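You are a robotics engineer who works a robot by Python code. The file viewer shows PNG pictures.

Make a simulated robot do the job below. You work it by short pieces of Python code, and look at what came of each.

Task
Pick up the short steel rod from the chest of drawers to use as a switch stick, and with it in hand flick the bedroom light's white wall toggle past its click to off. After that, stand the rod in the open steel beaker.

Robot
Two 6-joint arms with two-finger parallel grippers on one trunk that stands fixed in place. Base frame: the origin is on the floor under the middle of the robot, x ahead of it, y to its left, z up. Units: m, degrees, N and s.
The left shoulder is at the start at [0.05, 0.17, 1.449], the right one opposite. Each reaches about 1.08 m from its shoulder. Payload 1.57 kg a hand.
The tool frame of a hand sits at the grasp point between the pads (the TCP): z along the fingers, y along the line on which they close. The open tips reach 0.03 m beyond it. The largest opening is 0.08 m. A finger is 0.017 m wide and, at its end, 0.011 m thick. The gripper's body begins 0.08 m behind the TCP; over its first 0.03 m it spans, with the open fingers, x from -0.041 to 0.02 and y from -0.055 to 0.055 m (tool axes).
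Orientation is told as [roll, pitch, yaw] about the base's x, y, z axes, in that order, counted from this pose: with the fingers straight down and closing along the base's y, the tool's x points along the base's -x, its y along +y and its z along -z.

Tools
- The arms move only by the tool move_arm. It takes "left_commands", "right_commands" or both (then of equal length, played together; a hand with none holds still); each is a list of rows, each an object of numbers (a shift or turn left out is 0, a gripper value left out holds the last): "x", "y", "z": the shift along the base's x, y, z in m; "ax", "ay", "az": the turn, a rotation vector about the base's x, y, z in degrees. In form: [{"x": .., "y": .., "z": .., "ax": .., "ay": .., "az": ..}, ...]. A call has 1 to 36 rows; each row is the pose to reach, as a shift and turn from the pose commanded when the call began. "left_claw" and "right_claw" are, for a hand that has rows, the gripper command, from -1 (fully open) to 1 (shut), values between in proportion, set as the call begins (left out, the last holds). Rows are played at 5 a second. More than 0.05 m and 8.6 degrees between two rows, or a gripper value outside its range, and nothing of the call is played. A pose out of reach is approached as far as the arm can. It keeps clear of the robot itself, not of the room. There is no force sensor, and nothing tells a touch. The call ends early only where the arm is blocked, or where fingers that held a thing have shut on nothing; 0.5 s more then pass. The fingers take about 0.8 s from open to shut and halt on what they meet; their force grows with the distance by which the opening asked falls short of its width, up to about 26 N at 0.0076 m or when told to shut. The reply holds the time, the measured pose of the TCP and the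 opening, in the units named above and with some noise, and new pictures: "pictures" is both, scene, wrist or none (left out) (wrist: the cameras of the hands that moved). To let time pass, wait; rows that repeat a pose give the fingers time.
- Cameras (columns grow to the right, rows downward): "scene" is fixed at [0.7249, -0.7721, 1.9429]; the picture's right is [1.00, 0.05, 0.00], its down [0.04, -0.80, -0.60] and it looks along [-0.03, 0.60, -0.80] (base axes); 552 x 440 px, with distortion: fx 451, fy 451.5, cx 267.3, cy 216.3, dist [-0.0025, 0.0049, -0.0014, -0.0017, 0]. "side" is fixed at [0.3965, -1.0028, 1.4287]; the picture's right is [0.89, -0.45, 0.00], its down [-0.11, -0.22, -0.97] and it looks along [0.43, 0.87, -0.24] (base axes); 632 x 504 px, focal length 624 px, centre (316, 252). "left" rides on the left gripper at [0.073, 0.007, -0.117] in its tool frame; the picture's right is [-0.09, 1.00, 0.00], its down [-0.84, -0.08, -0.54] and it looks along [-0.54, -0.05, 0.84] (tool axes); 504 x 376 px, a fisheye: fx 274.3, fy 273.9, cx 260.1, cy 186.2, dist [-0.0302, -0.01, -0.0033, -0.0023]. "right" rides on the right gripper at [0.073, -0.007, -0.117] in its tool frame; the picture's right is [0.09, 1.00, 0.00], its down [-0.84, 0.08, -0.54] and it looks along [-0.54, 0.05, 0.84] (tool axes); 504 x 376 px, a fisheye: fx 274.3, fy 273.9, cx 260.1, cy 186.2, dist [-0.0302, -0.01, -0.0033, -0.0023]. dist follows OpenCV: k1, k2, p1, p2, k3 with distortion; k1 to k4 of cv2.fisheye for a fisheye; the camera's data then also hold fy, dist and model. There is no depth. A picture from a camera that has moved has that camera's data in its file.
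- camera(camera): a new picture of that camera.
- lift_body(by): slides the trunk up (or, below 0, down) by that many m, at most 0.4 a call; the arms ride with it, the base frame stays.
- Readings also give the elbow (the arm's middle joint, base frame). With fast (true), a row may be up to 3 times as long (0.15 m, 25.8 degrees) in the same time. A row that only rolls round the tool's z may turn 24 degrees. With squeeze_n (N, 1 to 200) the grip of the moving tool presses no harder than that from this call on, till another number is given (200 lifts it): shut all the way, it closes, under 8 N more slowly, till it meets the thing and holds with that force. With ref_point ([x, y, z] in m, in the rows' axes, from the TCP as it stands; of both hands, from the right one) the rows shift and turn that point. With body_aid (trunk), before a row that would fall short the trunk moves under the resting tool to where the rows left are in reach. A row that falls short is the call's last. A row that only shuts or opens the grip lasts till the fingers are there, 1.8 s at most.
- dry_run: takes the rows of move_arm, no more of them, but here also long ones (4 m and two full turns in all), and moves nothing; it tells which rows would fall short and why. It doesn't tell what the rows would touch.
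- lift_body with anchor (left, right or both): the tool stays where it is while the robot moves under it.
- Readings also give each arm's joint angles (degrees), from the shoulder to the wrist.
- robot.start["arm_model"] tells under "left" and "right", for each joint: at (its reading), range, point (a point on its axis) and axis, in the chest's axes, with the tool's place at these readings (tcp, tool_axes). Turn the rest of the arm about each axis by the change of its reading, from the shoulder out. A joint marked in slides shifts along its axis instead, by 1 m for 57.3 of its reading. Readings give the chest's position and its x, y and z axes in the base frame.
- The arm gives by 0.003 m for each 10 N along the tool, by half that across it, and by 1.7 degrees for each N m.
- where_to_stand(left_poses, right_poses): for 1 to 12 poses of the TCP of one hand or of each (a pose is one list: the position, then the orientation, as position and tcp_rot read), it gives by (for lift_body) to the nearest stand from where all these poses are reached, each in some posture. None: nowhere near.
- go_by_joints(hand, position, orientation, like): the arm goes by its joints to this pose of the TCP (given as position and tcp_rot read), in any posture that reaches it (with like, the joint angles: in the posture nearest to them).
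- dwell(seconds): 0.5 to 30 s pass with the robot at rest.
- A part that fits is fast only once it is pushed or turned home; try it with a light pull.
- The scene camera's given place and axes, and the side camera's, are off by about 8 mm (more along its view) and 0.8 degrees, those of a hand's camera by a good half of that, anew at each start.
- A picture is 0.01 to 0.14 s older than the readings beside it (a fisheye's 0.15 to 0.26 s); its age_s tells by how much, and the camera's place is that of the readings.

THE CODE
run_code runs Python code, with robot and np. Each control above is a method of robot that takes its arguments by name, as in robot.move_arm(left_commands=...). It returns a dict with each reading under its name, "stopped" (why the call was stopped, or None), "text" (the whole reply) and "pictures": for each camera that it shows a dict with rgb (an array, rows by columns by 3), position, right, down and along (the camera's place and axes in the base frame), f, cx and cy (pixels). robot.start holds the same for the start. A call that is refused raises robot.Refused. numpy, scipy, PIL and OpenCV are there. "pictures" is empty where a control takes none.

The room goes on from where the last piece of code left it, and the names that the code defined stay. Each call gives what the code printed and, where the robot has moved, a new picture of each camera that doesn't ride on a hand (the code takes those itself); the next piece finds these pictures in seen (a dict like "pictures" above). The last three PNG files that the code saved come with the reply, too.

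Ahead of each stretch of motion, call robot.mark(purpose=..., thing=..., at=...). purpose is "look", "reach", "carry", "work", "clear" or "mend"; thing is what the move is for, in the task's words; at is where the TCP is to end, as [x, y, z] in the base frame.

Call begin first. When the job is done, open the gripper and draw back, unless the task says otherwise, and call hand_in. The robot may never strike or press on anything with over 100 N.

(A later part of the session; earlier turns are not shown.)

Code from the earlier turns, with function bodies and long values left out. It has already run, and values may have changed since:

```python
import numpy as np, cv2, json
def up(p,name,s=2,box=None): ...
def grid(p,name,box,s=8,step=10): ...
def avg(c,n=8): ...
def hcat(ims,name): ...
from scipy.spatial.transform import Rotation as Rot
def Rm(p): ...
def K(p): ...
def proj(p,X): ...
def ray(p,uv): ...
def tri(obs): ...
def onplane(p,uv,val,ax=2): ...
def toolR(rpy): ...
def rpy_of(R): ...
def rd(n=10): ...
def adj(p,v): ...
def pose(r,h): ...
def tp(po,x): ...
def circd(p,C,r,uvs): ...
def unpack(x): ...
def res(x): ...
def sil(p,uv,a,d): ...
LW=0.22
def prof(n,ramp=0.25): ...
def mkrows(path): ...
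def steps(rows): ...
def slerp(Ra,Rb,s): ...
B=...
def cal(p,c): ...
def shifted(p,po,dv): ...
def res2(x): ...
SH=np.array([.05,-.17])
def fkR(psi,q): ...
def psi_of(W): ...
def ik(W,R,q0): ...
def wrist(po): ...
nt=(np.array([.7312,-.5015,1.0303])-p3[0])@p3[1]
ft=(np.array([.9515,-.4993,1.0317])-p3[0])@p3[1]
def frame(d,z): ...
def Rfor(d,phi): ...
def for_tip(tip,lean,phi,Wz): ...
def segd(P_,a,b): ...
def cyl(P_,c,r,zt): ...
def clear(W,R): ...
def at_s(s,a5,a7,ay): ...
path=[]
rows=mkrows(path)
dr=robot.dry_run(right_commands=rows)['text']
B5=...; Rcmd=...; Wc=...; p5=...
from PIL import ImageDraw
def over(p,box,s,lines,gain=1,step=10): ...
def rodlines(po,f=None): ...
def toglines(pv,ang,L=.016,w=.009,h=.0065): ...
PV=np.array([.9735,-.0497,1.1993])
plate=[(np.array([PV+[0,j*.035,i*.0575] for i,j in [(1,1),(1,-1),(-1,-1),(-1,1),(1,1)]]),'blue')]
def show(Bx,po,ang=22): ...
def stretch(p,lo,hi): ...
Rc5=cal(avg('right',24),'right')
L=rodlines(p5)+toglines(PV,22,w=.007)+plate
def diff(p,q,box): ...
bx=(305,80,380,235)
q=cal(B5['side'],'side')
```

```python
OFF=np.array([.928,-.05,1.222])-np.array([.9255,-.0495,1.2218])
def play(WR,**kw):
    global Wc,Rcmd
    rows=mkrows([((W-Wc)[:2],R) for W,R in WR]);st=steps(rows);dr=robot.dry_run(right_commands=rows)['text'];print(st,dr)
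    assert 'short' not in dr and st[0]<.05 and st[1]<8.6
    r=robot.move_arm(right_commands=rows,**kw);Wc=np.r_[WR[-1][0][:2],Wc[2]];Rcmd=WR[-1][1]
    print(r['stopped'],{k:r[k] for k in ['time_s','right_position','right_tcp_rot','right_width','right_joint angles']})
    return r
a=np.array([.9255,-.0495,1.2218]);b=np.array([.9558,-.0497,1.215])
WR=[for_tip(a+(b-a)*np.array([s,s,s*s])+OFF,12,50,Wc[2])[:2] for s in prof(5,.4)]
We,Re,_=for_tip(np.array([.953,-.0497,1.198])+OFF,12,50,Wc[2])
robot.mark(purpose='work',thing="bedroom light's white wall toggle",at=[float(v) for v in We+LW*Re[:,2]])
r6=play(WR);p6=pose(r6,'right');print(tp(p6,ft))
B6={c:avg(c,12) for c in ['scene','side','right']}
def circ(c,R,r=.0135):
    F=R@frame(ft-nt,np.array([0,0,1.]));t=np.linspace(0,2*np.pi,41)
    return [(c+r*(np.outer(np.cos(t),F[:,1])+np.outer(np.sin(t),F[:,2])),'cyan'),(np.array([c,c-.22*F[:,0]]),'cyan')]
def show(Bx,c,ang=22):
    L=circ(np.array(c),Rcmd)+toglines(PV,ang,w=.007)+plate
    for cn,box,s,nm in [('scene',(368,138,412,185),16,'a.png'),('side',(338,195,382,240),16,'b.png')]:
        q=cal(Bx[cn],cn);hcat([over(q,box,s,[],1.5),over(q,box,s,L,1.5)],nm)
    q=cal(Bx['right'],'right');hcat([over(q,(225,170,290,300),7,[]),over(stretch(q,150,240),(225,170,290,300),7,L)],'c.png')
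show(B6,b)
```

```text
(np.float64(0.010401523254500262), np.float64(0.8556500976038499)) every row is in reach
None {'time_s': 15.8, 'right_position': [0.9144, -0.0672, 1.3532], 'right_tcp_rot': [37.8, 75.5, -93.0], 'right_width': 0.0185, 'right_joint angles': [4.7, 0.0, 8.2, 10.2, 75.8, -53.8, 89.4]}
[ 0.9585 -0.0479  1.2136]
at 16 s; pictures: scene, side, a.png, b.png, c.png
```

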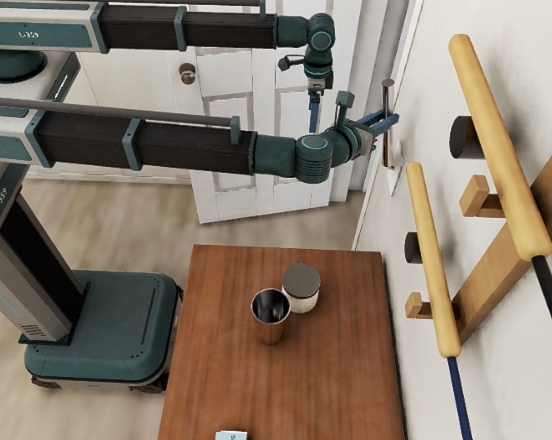

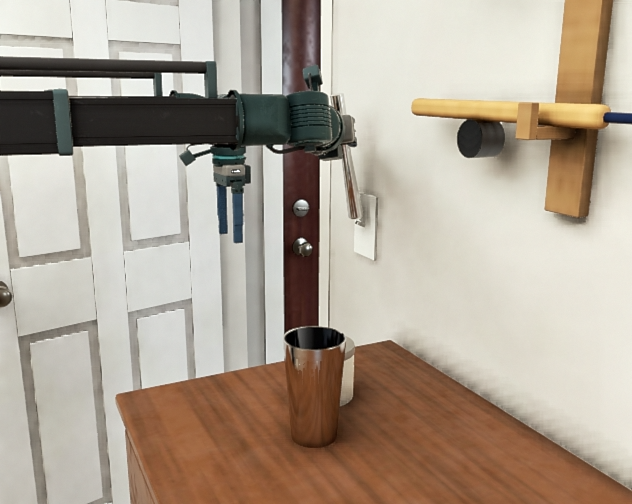

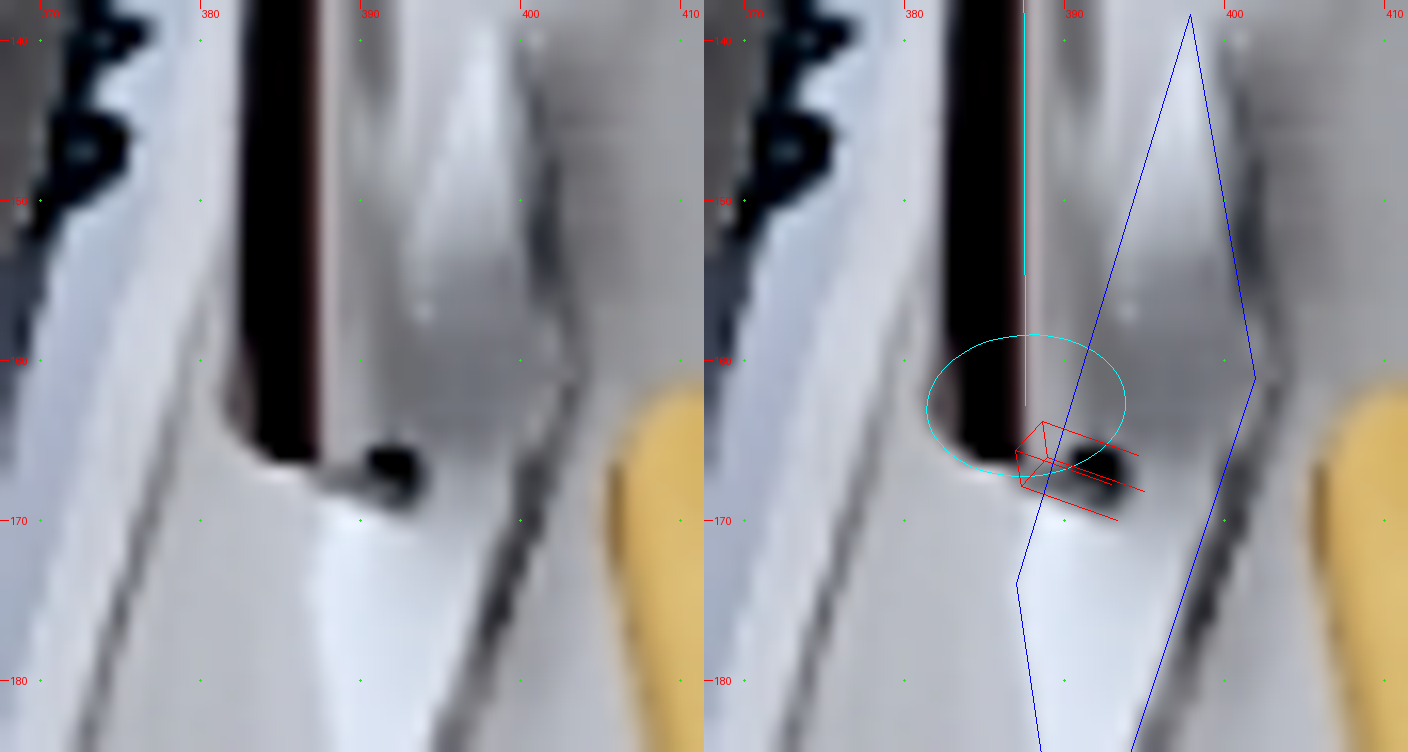

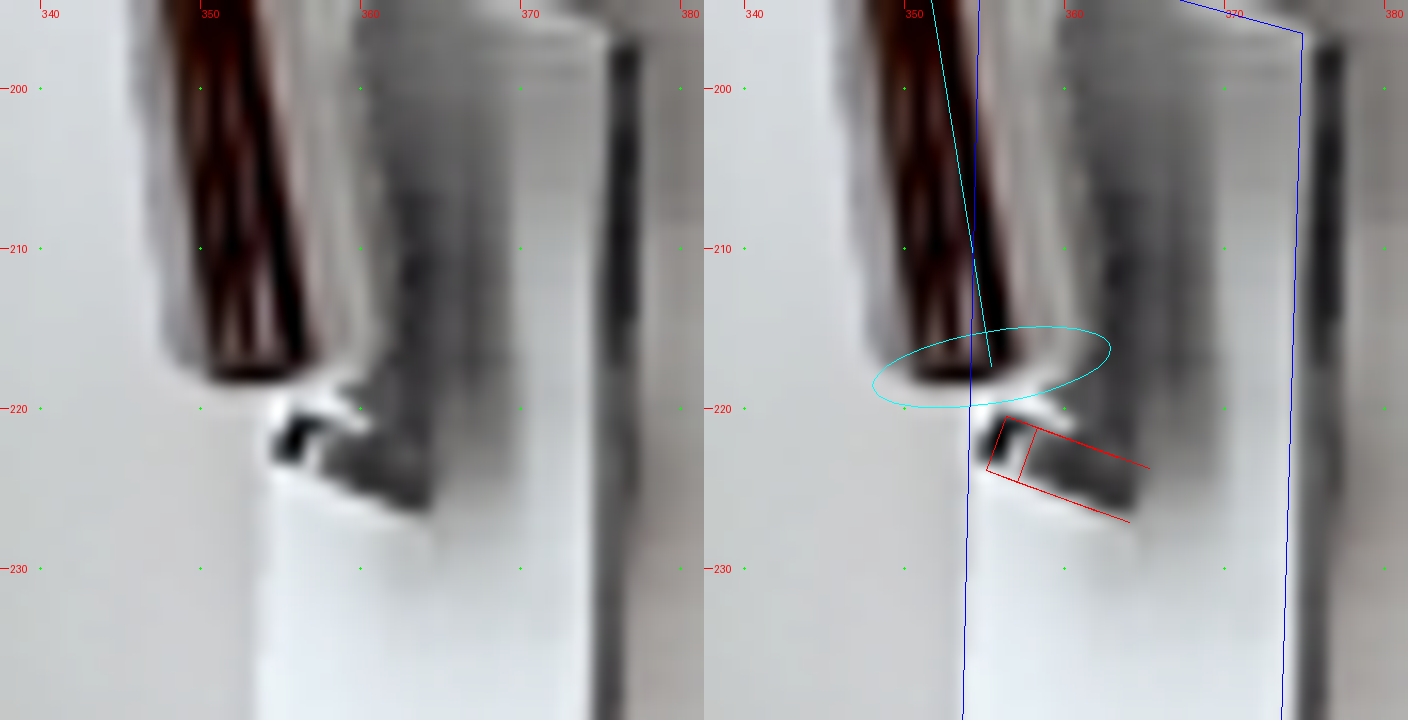

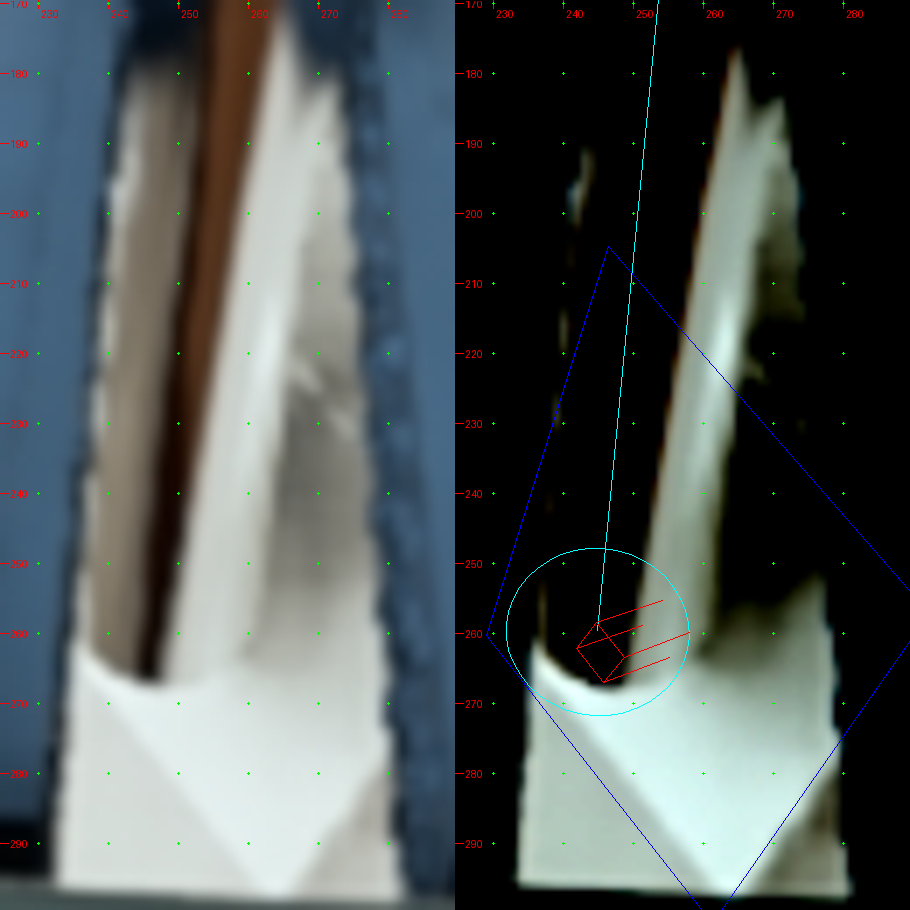

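```python
pts=[[.9558,-.0497,1.2115],[.9556,-.0497,1.207],[.9545,-.0497,1.2025],[.9535,-.0497,1.199],[.953,-.0497,1.1975]]
WR=[for_tip(np.array(p)+OFF,12,50,Wc[2])[:2] for p in pts]
r7=play(WR);p7=pose(r7,'right');print(tp(p7,ft))
B7={c:avg(c,12) for c in ['scene','side','right']}
show(B7,pts[-1],-22)
```

```text
(np.float64(0.00591422763891044), np.float64(1.5637333911634375)) every row is in reach
None {'time_s': 17.2, 'right_position': [0.9105, -0.053, 1.3384], 'right_tcp_rot': [39.1, 69.5, -92.6], 'right_width': 0.0185, 'right_joint angles': [2.9, 0.0, 8.0, 10.0, 69.7, -51.2, 89.7]}
[ 0.955  -0.0491  1.1976]
at 17 s; pictures: scene, side, a.png, b.png, c.png
```

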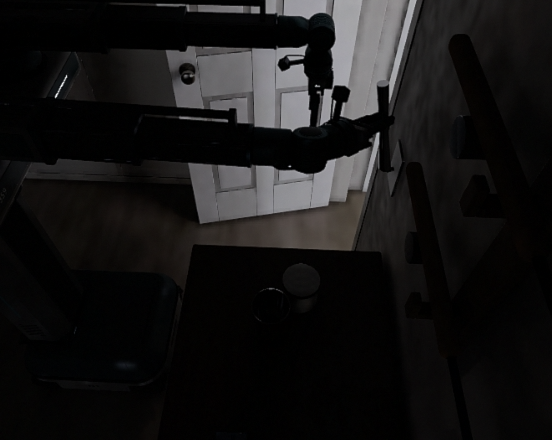

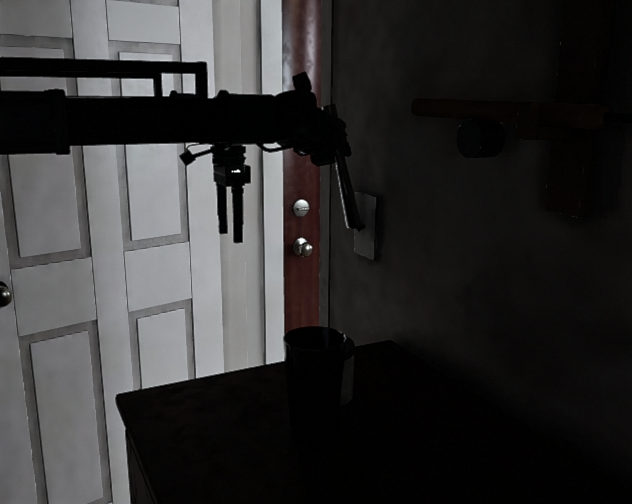

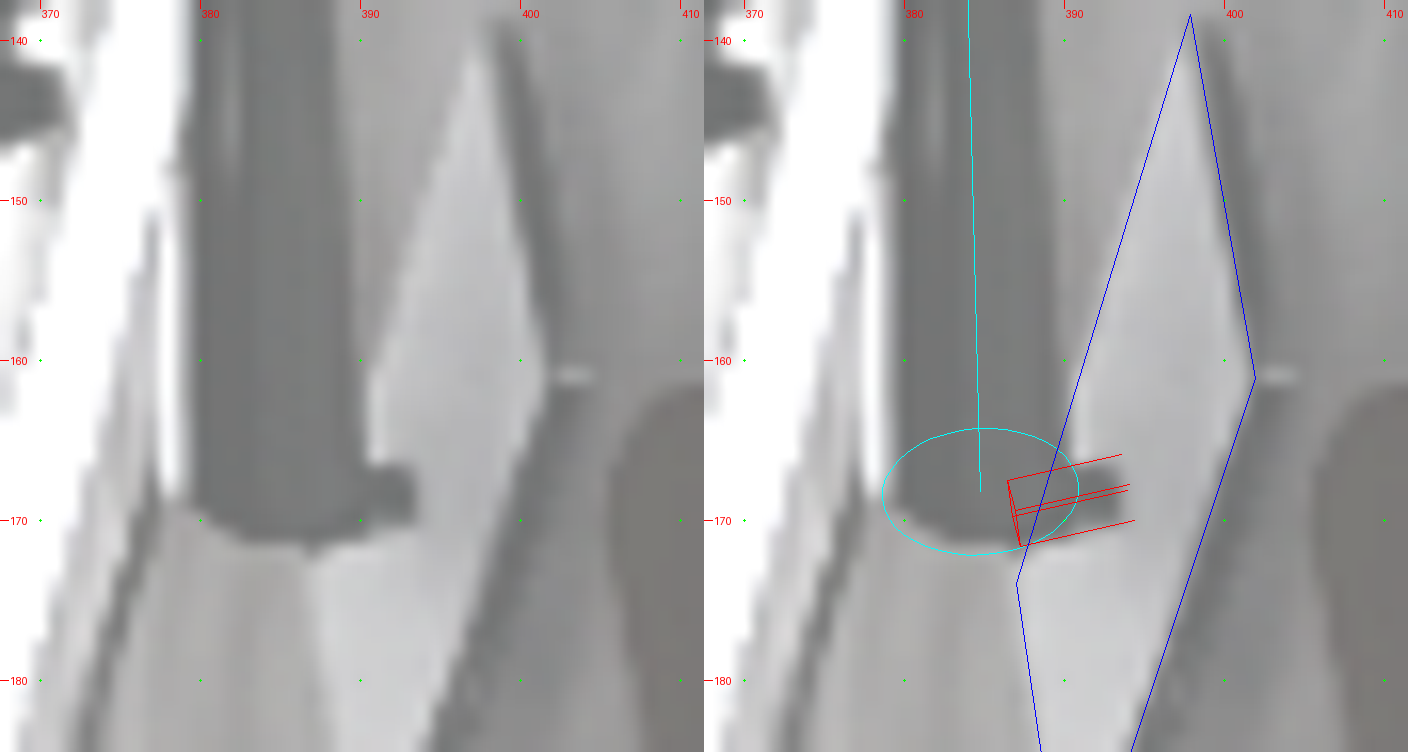

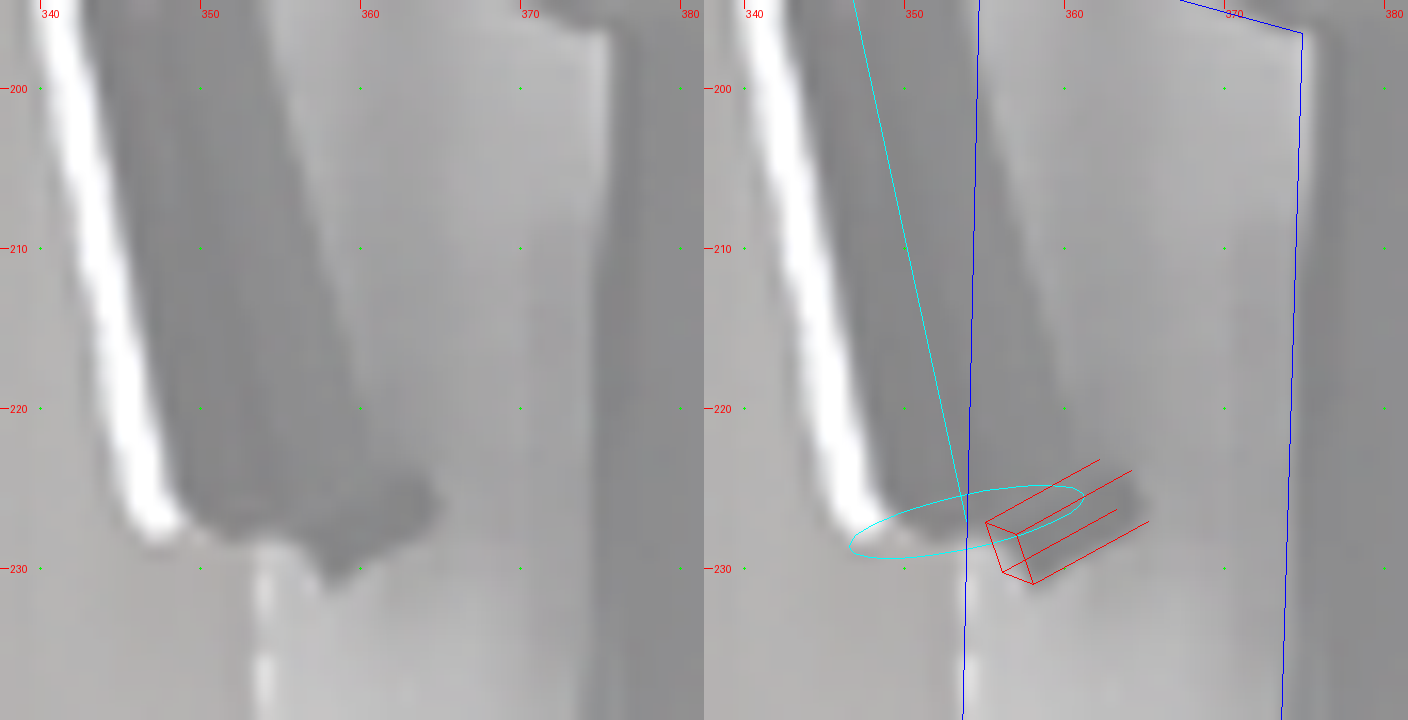

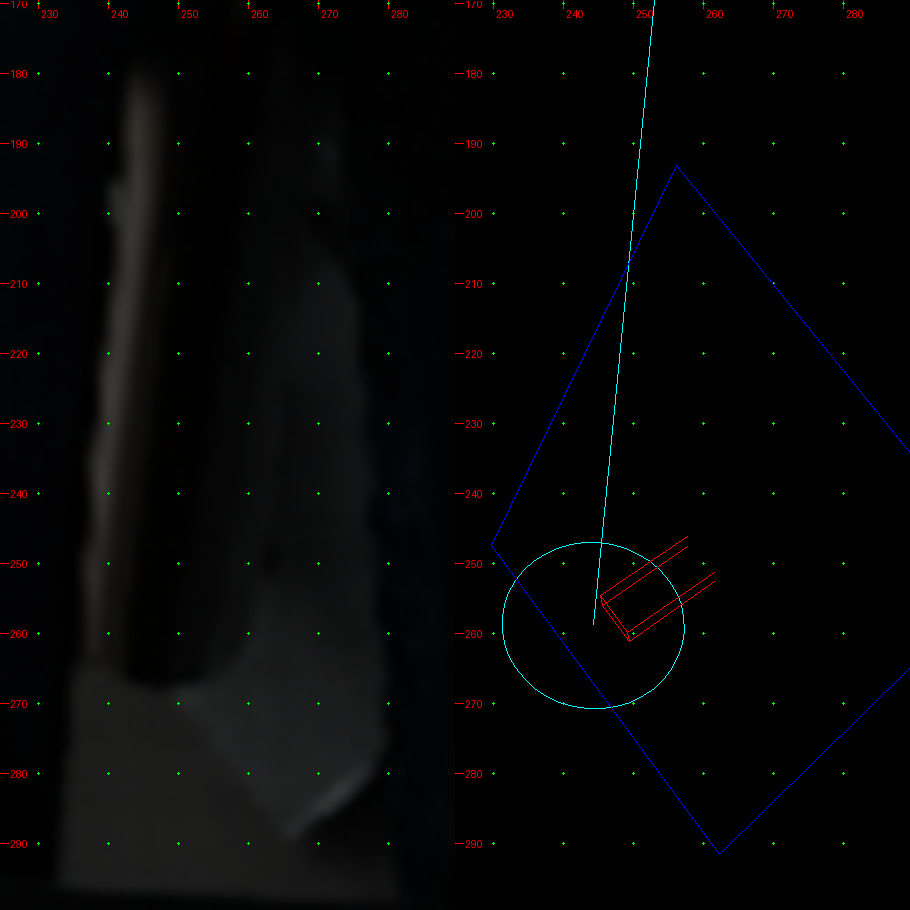

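```python
BK=np.array([.709,-.3797]);Rb=Rfor([0,0,-1],38);zb=Wc[2]+(LW*Rb[:,2]+Rb@ft)[2];print(zb)
t0=Wc+LW*Rcmd[:,2]+Rcmd@ft;t3=np.r_[BK+[.001,0],zb];t1=t0+[-.10,0,.012];t2=t3+[.04,.10,.02]
WR=[]
for s in prof(17,.3):
    t=(1-s)**3*t0+3*s*(1-s)**2*t1+3*s*s*(1-s)*t2+s**3*t3
    W,R,ly=for_tip(t,12*(1-s),50-12*s,Wc[2]);WR.append((W,R));print(t,round(ly,1),clear(W,R))
Tend=np.r_[BK,1.022]-Rb@ft
robot.mark(purpose='carry',thing='short steel rod, into the open steel beaker',at=[float(v) for v in Tend])
r8=play(WR);p8=pose(r8,'right');print(tp(p8,ft),tp(p8,nt))
def avgf(c,n=24,g=.45,hi=90):
    ps=[robot.camera(camera=c)['pictures'][c] for i in range(n)]
    p=dict(ps[-1]);m=np.mean([q['rgb'].astype(float) for q in ps],0);p['raw']=m;p['rgb']=(255*np.clip(m/hi,0,1)**g).astype(np.uint8)
    return cal(p,c)
B8={c:avgf(c) for c in ['scene','side','right']}
tt=np.linspace(0,2*np.pi,61);rimL=[(np.c_[BK[0]+.0368*np.cos(tt),BK[1]+.0368*np.sin(tt),0*tt+1.149],'red')]
def showb(Bx,po):
    L=circ(tp(po,ft),po[1])+rimL
    for cn,box,s,nm in [('scene',(230,210,320,350),7,'a.png'),('side',(265,125,365,455),4,'b.png'),('right',(190,20,330,320),4,'c.png')]:
        hcat([over(Bx[cn],box,s,[]),over(Bx[cn],box,s,L)],nm)
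showb(B8,p8)
```

```text
1.1788734985802698
[ 0.953  -0.0502  1.198 ] -5.5 [0.0055 0.2238 0.2409 0.0783 0.1436]
[ 0.9456 -0.0509  1.1988] -5.0 [0.0129 0.2218 0.2393 0.0807 0.1467]
[ 0.9331 -0.0539  1.2   ] -4.1 [0.0254 0.2182 0.2364 0.0845 0.1514]
[ 0.9157 -0.0614  1.2013] -3.0 [0.0428 0.2126 0.2316 0.0894 0.1571]
[ 0.8935 -0.0764  1.2023] -1.8 [0.065  0.2054 0.2157 0.0962 0.1639]
[ 0.8688 -0.0994  1.2027] -0.6 [0.0897 0.1982 0.1882 0.1064 0.1609]
[ 0.8446 -0.1278  1.2023] 0.2 [0.1139 0.193  0.1586 0.1207 0.1536]
[ 0.8214 -0.1603  1.2011] 0.8 [0.1371 0.1761 0.1296 0.1287 0.1491]
[ 0.7993 -0.1955  1.1993] 1.2 [0.1592 0.1613 0.105  0.1313 0.1489]
[ 0.7786 -0.2321  1.1967] 1.4 [0.1799 0.1206 0.0902 0.1424 0.1537]
[ 0.7595 -0.269   1.1936] 1.4 [0.199  0.0815 0.0861 0.1579 0.1521]
[ 0.7424 -0.3047  1.1899] 1.3 [0.2144 0.0466 0.0824 0.1716 0.1494]
[ 0.729  -0.3343  1.1863] 0.9 [0.2256 0.0249 0.081  0.1816 0.1518]
[ 0.7199 -0.3555  1.1832] 0.6 [0.2331 0.0197 0.0852 0.1882 0.1559]
[ 0.7141 -0.3695  1.1808] 0.3 [0.2377 0.0173 0.0904 0.1921 0.1596]
[ 0.711  -0.3772  1.1794] 0.1 [0.2401 0.0159 0.0939 0.1942 0.1607]
[ 0.71   -0.3797  1.1789] 0.0 [0.2409 0.0154 0.0951 0.1949 0.1609]
(np.float64(0.04128949539186671), np.float64(1.8710468885167149)) every row is in reach
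None {'time_s': 21.0, 'right_position': [0.6935, -0.3927, 1.3245], 'right_tcp_rot': [-0.5, 70.3, -142.5], 'right_width': 0.0185, 'right_joint angles': [36.2, 0.0, 4.6, 6.4, 69.6, -75.2, 95.5]}
[ 0.7109 -0.3782  1.1785] [ 0.7114 -0.3791  1.3989]
at 21 s; pictures: scene, side, a.png, b.png, c.png
```

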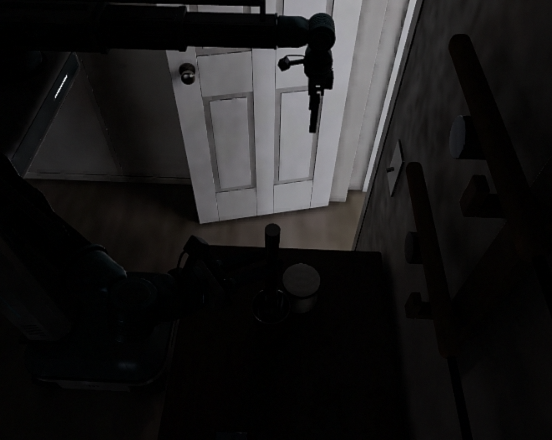

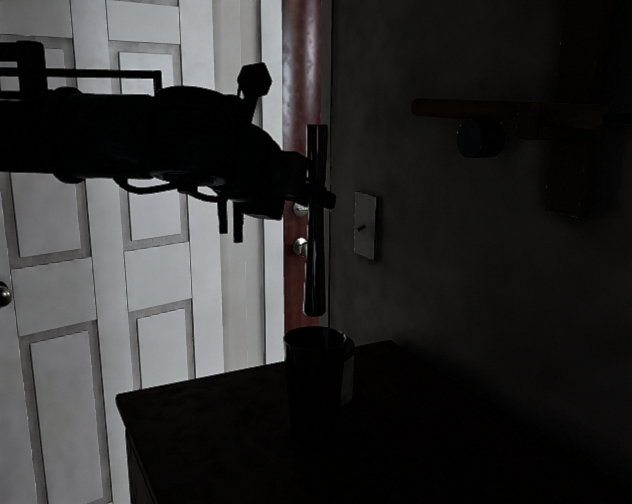

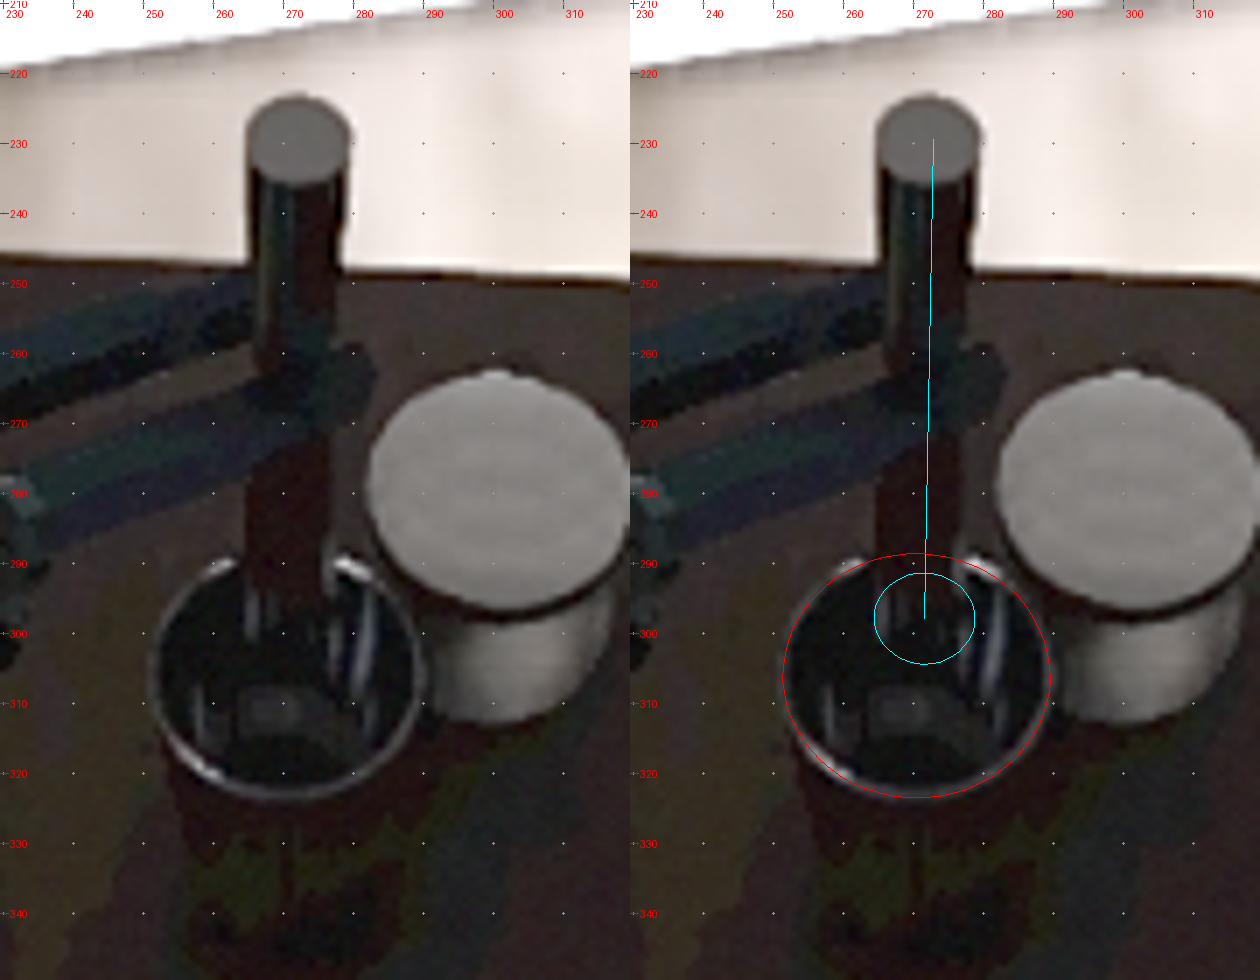

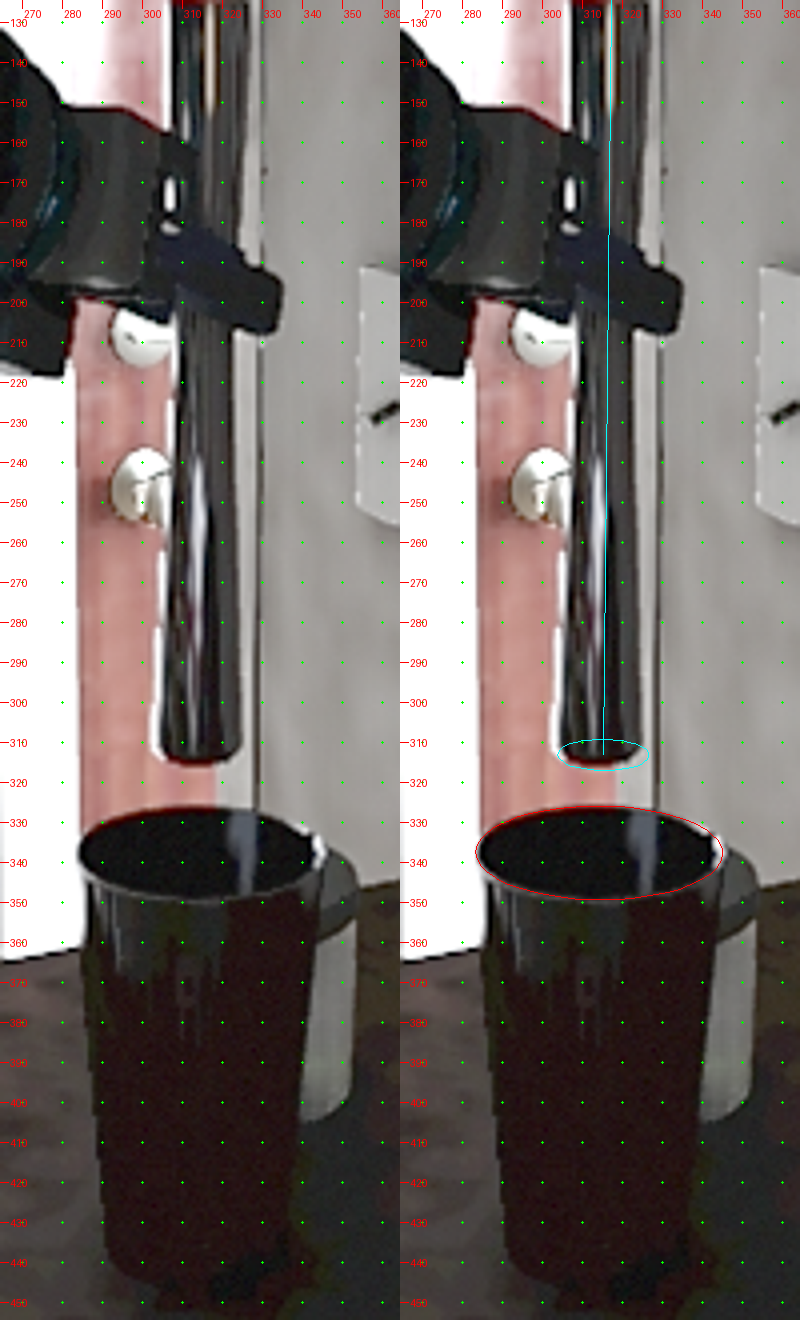

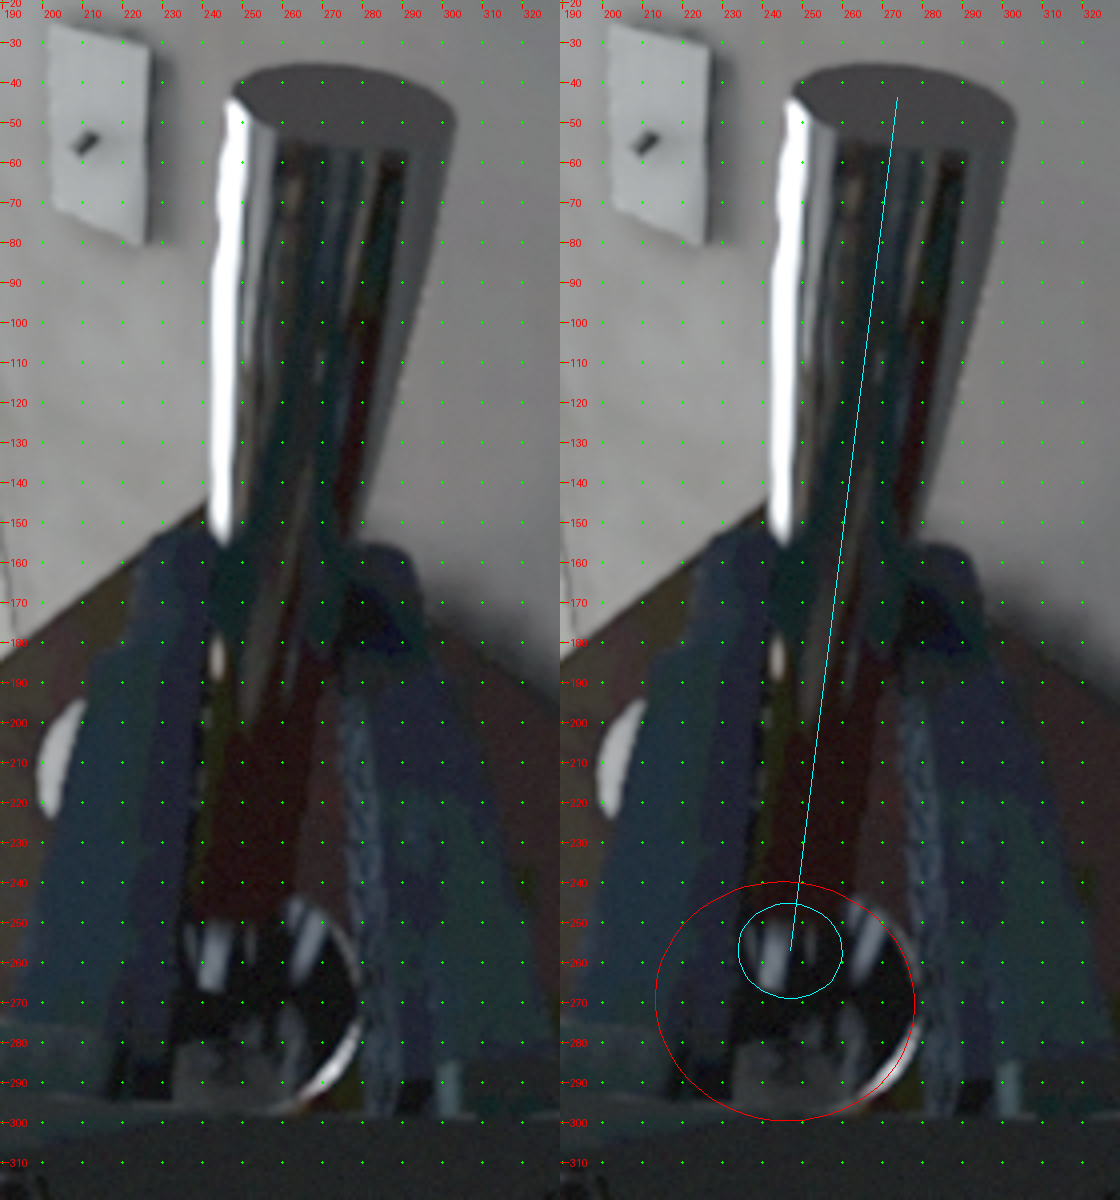

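```python
r9=robot.lift_body(by=-0.155);print(r9['text'],r9['stopped'])
p9=pose(r9,'right');print(tp(p9,ft),tp(p9,nt),tp(p9,[-.0085,0,.03]))
B9={c:avgf(c) for c in ['scene','side','right']}
def shift(a,b,box):
    sl=np.s_[box[1]:box[3],box[0]:box[2]];f=lambda p:p['rgb'].mean(2)[sl].astype(np.float32)
    M=np.eye(2,3,dtype=np.float32);return cv2.findTransformECC(f(a),f(b),M,cv2.MOTION_TRANSLATION)[1][:,2]
hcat([grid(B8['right'],None,(235,25,315,185),6),grid(B9['right'],None,(235,25,315,185),6)],'a.png')
L=circ(tp(p9,ft),p9[1])+rimL
hcat([over(B9['side'],(250,240,365,455),4,L),over(B9['scene'],(230,250,320,350),7,L)],'b.png')
```

```text
time_s: 23.3
left_position: [0.7938, 0.1678, 1.0228]
left_tcp_rot: [0.1, 0.1, -0.1]
left_width: 0.0798
left_joint angles: [0.0, 0.0, 9.1, 10.5, 0.0, -90.0, 0.1]
left_elbow: [0.6921, 0.1686, 1.2463]
right_position: [0.6936, -0.3932, 1.1678]
right_tcp_rot: [-0.4, 70.3, -142.4]
right_width: 0.0185
right_joint angles: [36.2, 0.0, 4.6, 6.4, 69.6, -75.2, 95.5]
right_elbow: [0.4441, -0.4615, 1.246]
trunk travel left (down, up): [-0.75, 0.22]
chest position: [0.0013, 0.0006, 1.2438]
chest axes: [[1.0, 0.0, -0.0015], [0.0, 1.0, 0.0005], [0.0015, -0.0005, 1.0]] None
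[ 0.711  -0.3788  1.0218] [ 0.7115 -0.3796  1.2422] [ 0.7136 -0.3775  1.1497]
at 23 s; pictures: scene, side, a.png, b.png
```

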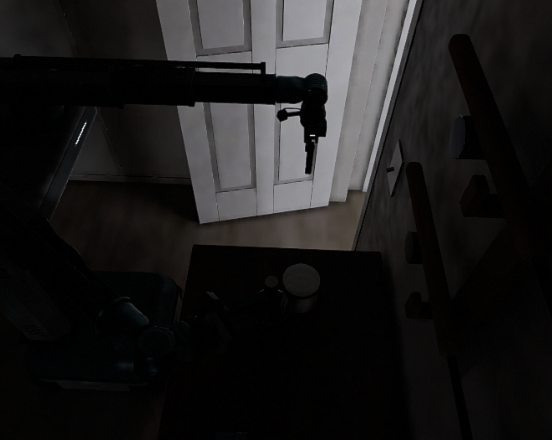

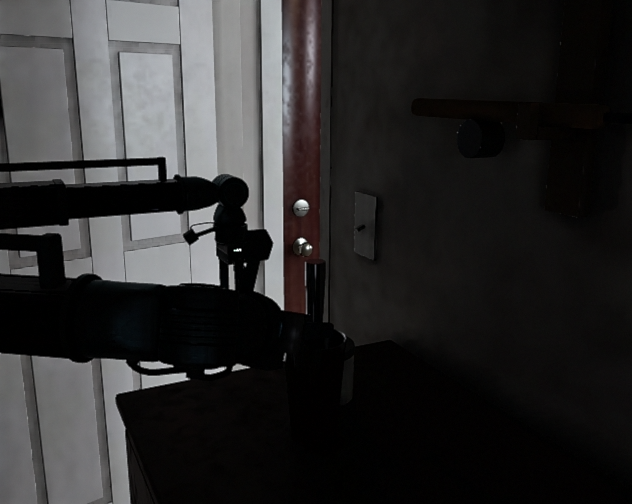

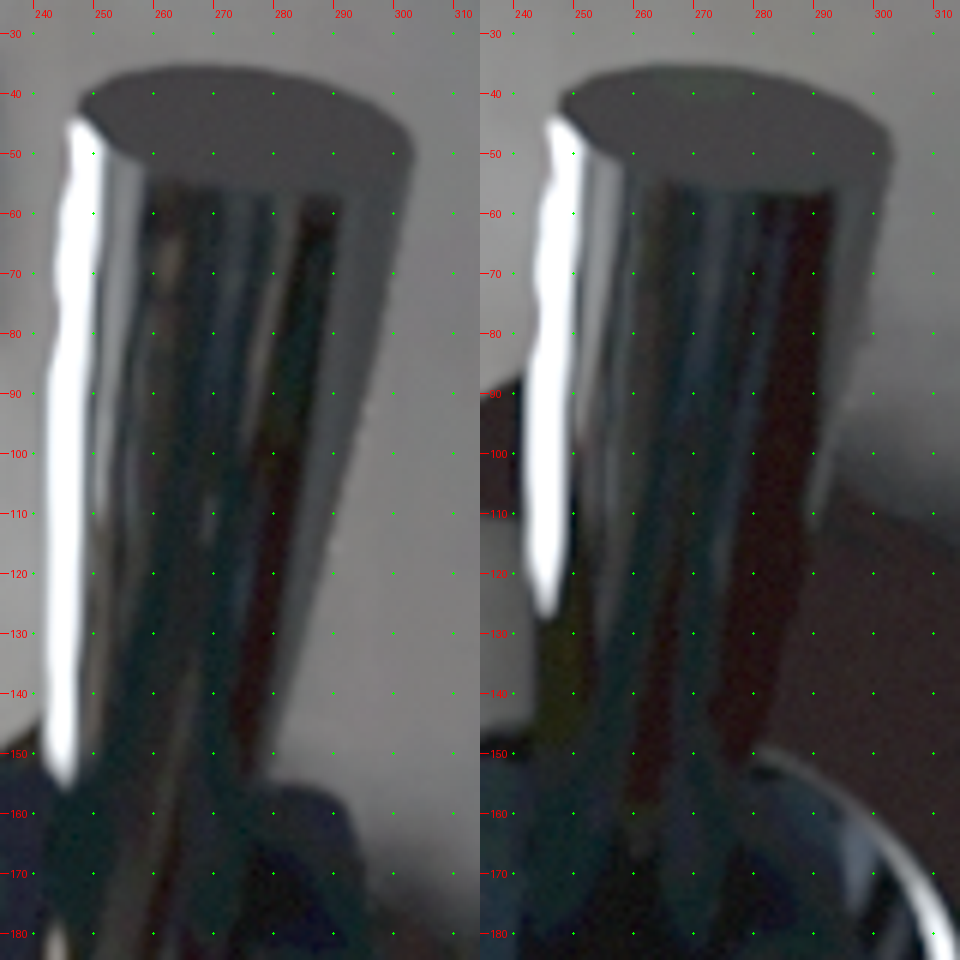

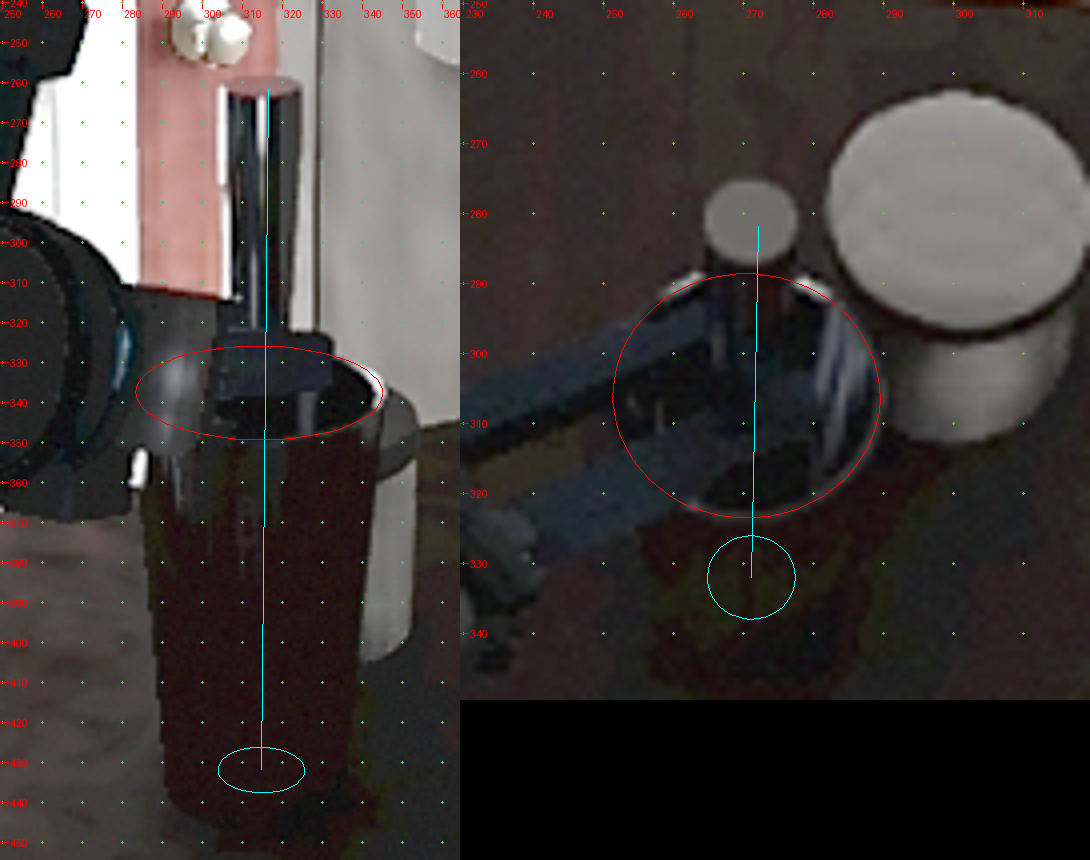

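```python
r10=robot.lift_body(by=-0.003);print(r10['right_position'],r10['right_tcp_rot'],r10['chest position'],r10['stopped'])
p10=pose(r10,'right');print(tp(p10,ft),tp(p10,[-.0085,0,.03]))
B10={c:avgf(c) for c in ['side','right']}
print('rod in hand',shift(B9['right'],B10['right'],(240,28,312,62)),'rod in side',shift(B9['side'],B10['side'],(306,257,326,268)))
hcat([grid(B9['right'],None,(235,25,315,185),6),grid(B10['right'],None,(235,25,315,185),6)],'a.png')
```

```text
[0.6929, -0.3935, 1.1686] [-0.1, 70.7, -142.2] [0.0009, 0.0002, 1.2405] None
[ 0.7113 -0.3787  1.0228] [ 0.713  -0.3778  1.1507]
rod in hand [-0.0175 -0.041 ] rod in side [-0.4149  0.8336]
at 24 s; pictures: scene, side, a.png
```

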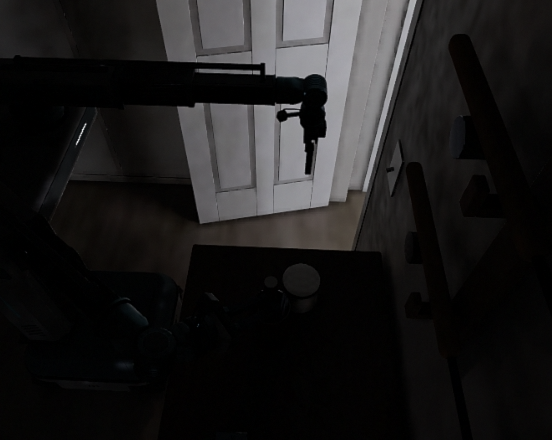

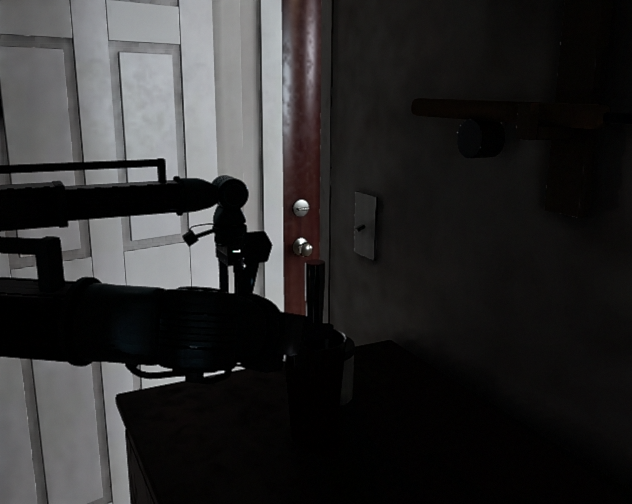

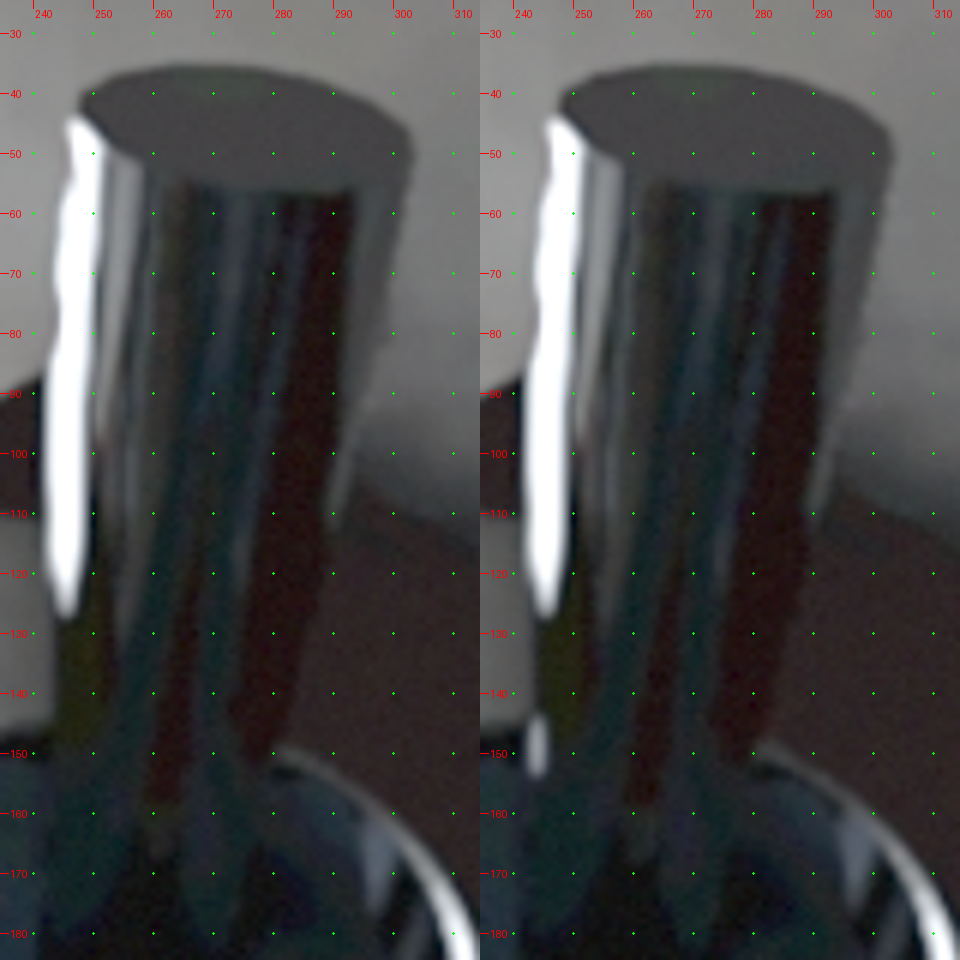

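```python
Wc[2]-=0.158
nh=np.array([np.cos(np.radians(38)),np.sin(np.radians(38)),0]);ax=np.cross(nh,[0,0,1.])
WRback=[(Wc-nh*.10*s**1.4,Rot.from_rotvec(ax*np.radians(12)*(1-(1-s)**1.6)).as_matrix()@Rcmd) for s in prof(8,.35)]
for W,R in WRback: print(W+R@np.array([-.0085,0,.25]),np.linalg.norm(W[:2]-SH))
robot.mark(purpose='clear',thing='short steel rod',at=[float(v) for v in WRback[-1][0]+LW*WRback[-1][1][:,2]])
r11=robot.move_arm(right_commands=[{'x':0}],right_claw=0.1);print(r11['right_position'],r11['right_width'],r11['stopped'])
p11=pose(r11,'right')
B11={c:avgf(c) for c in ['scene','side','right']}
hcat([grid(B10['right'],None,(200,20,330,200),5),grid(B11['right'],None,(200,20,330,200),5)],'a.png')
hcat([over(B11['side'],(250,240,365,455),4,rimL),over(B11['scene'],(230,250,320,350),7,rimL)],'b.png')
```

```text
[ 0.7124 -0.3779  1.1514] 0.59372878360043
[ 0.7104 -0.3795  1.1591] 0.5923104027890632
[ 0.7031 -0.3852  1.1708] 0.589036352213079
[ 0.6908 -0.3948  1.1822] 0.5848060201742371
[ 0.6751 -0.407   1.1913] 0.5805825981775572
[ 0.659  -0.4196  1.1969] 0.5772038122127036
[ 0.6483 -0.428   1.1988] 0.5754418102320064
[ 0.6446 -0.4309  1.1991] 0.5749146917796323
[0.6919, -0.3942, 1.1675] 0.0364 None
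at 26 s; pictures: scene, side, a.png, b.png
```

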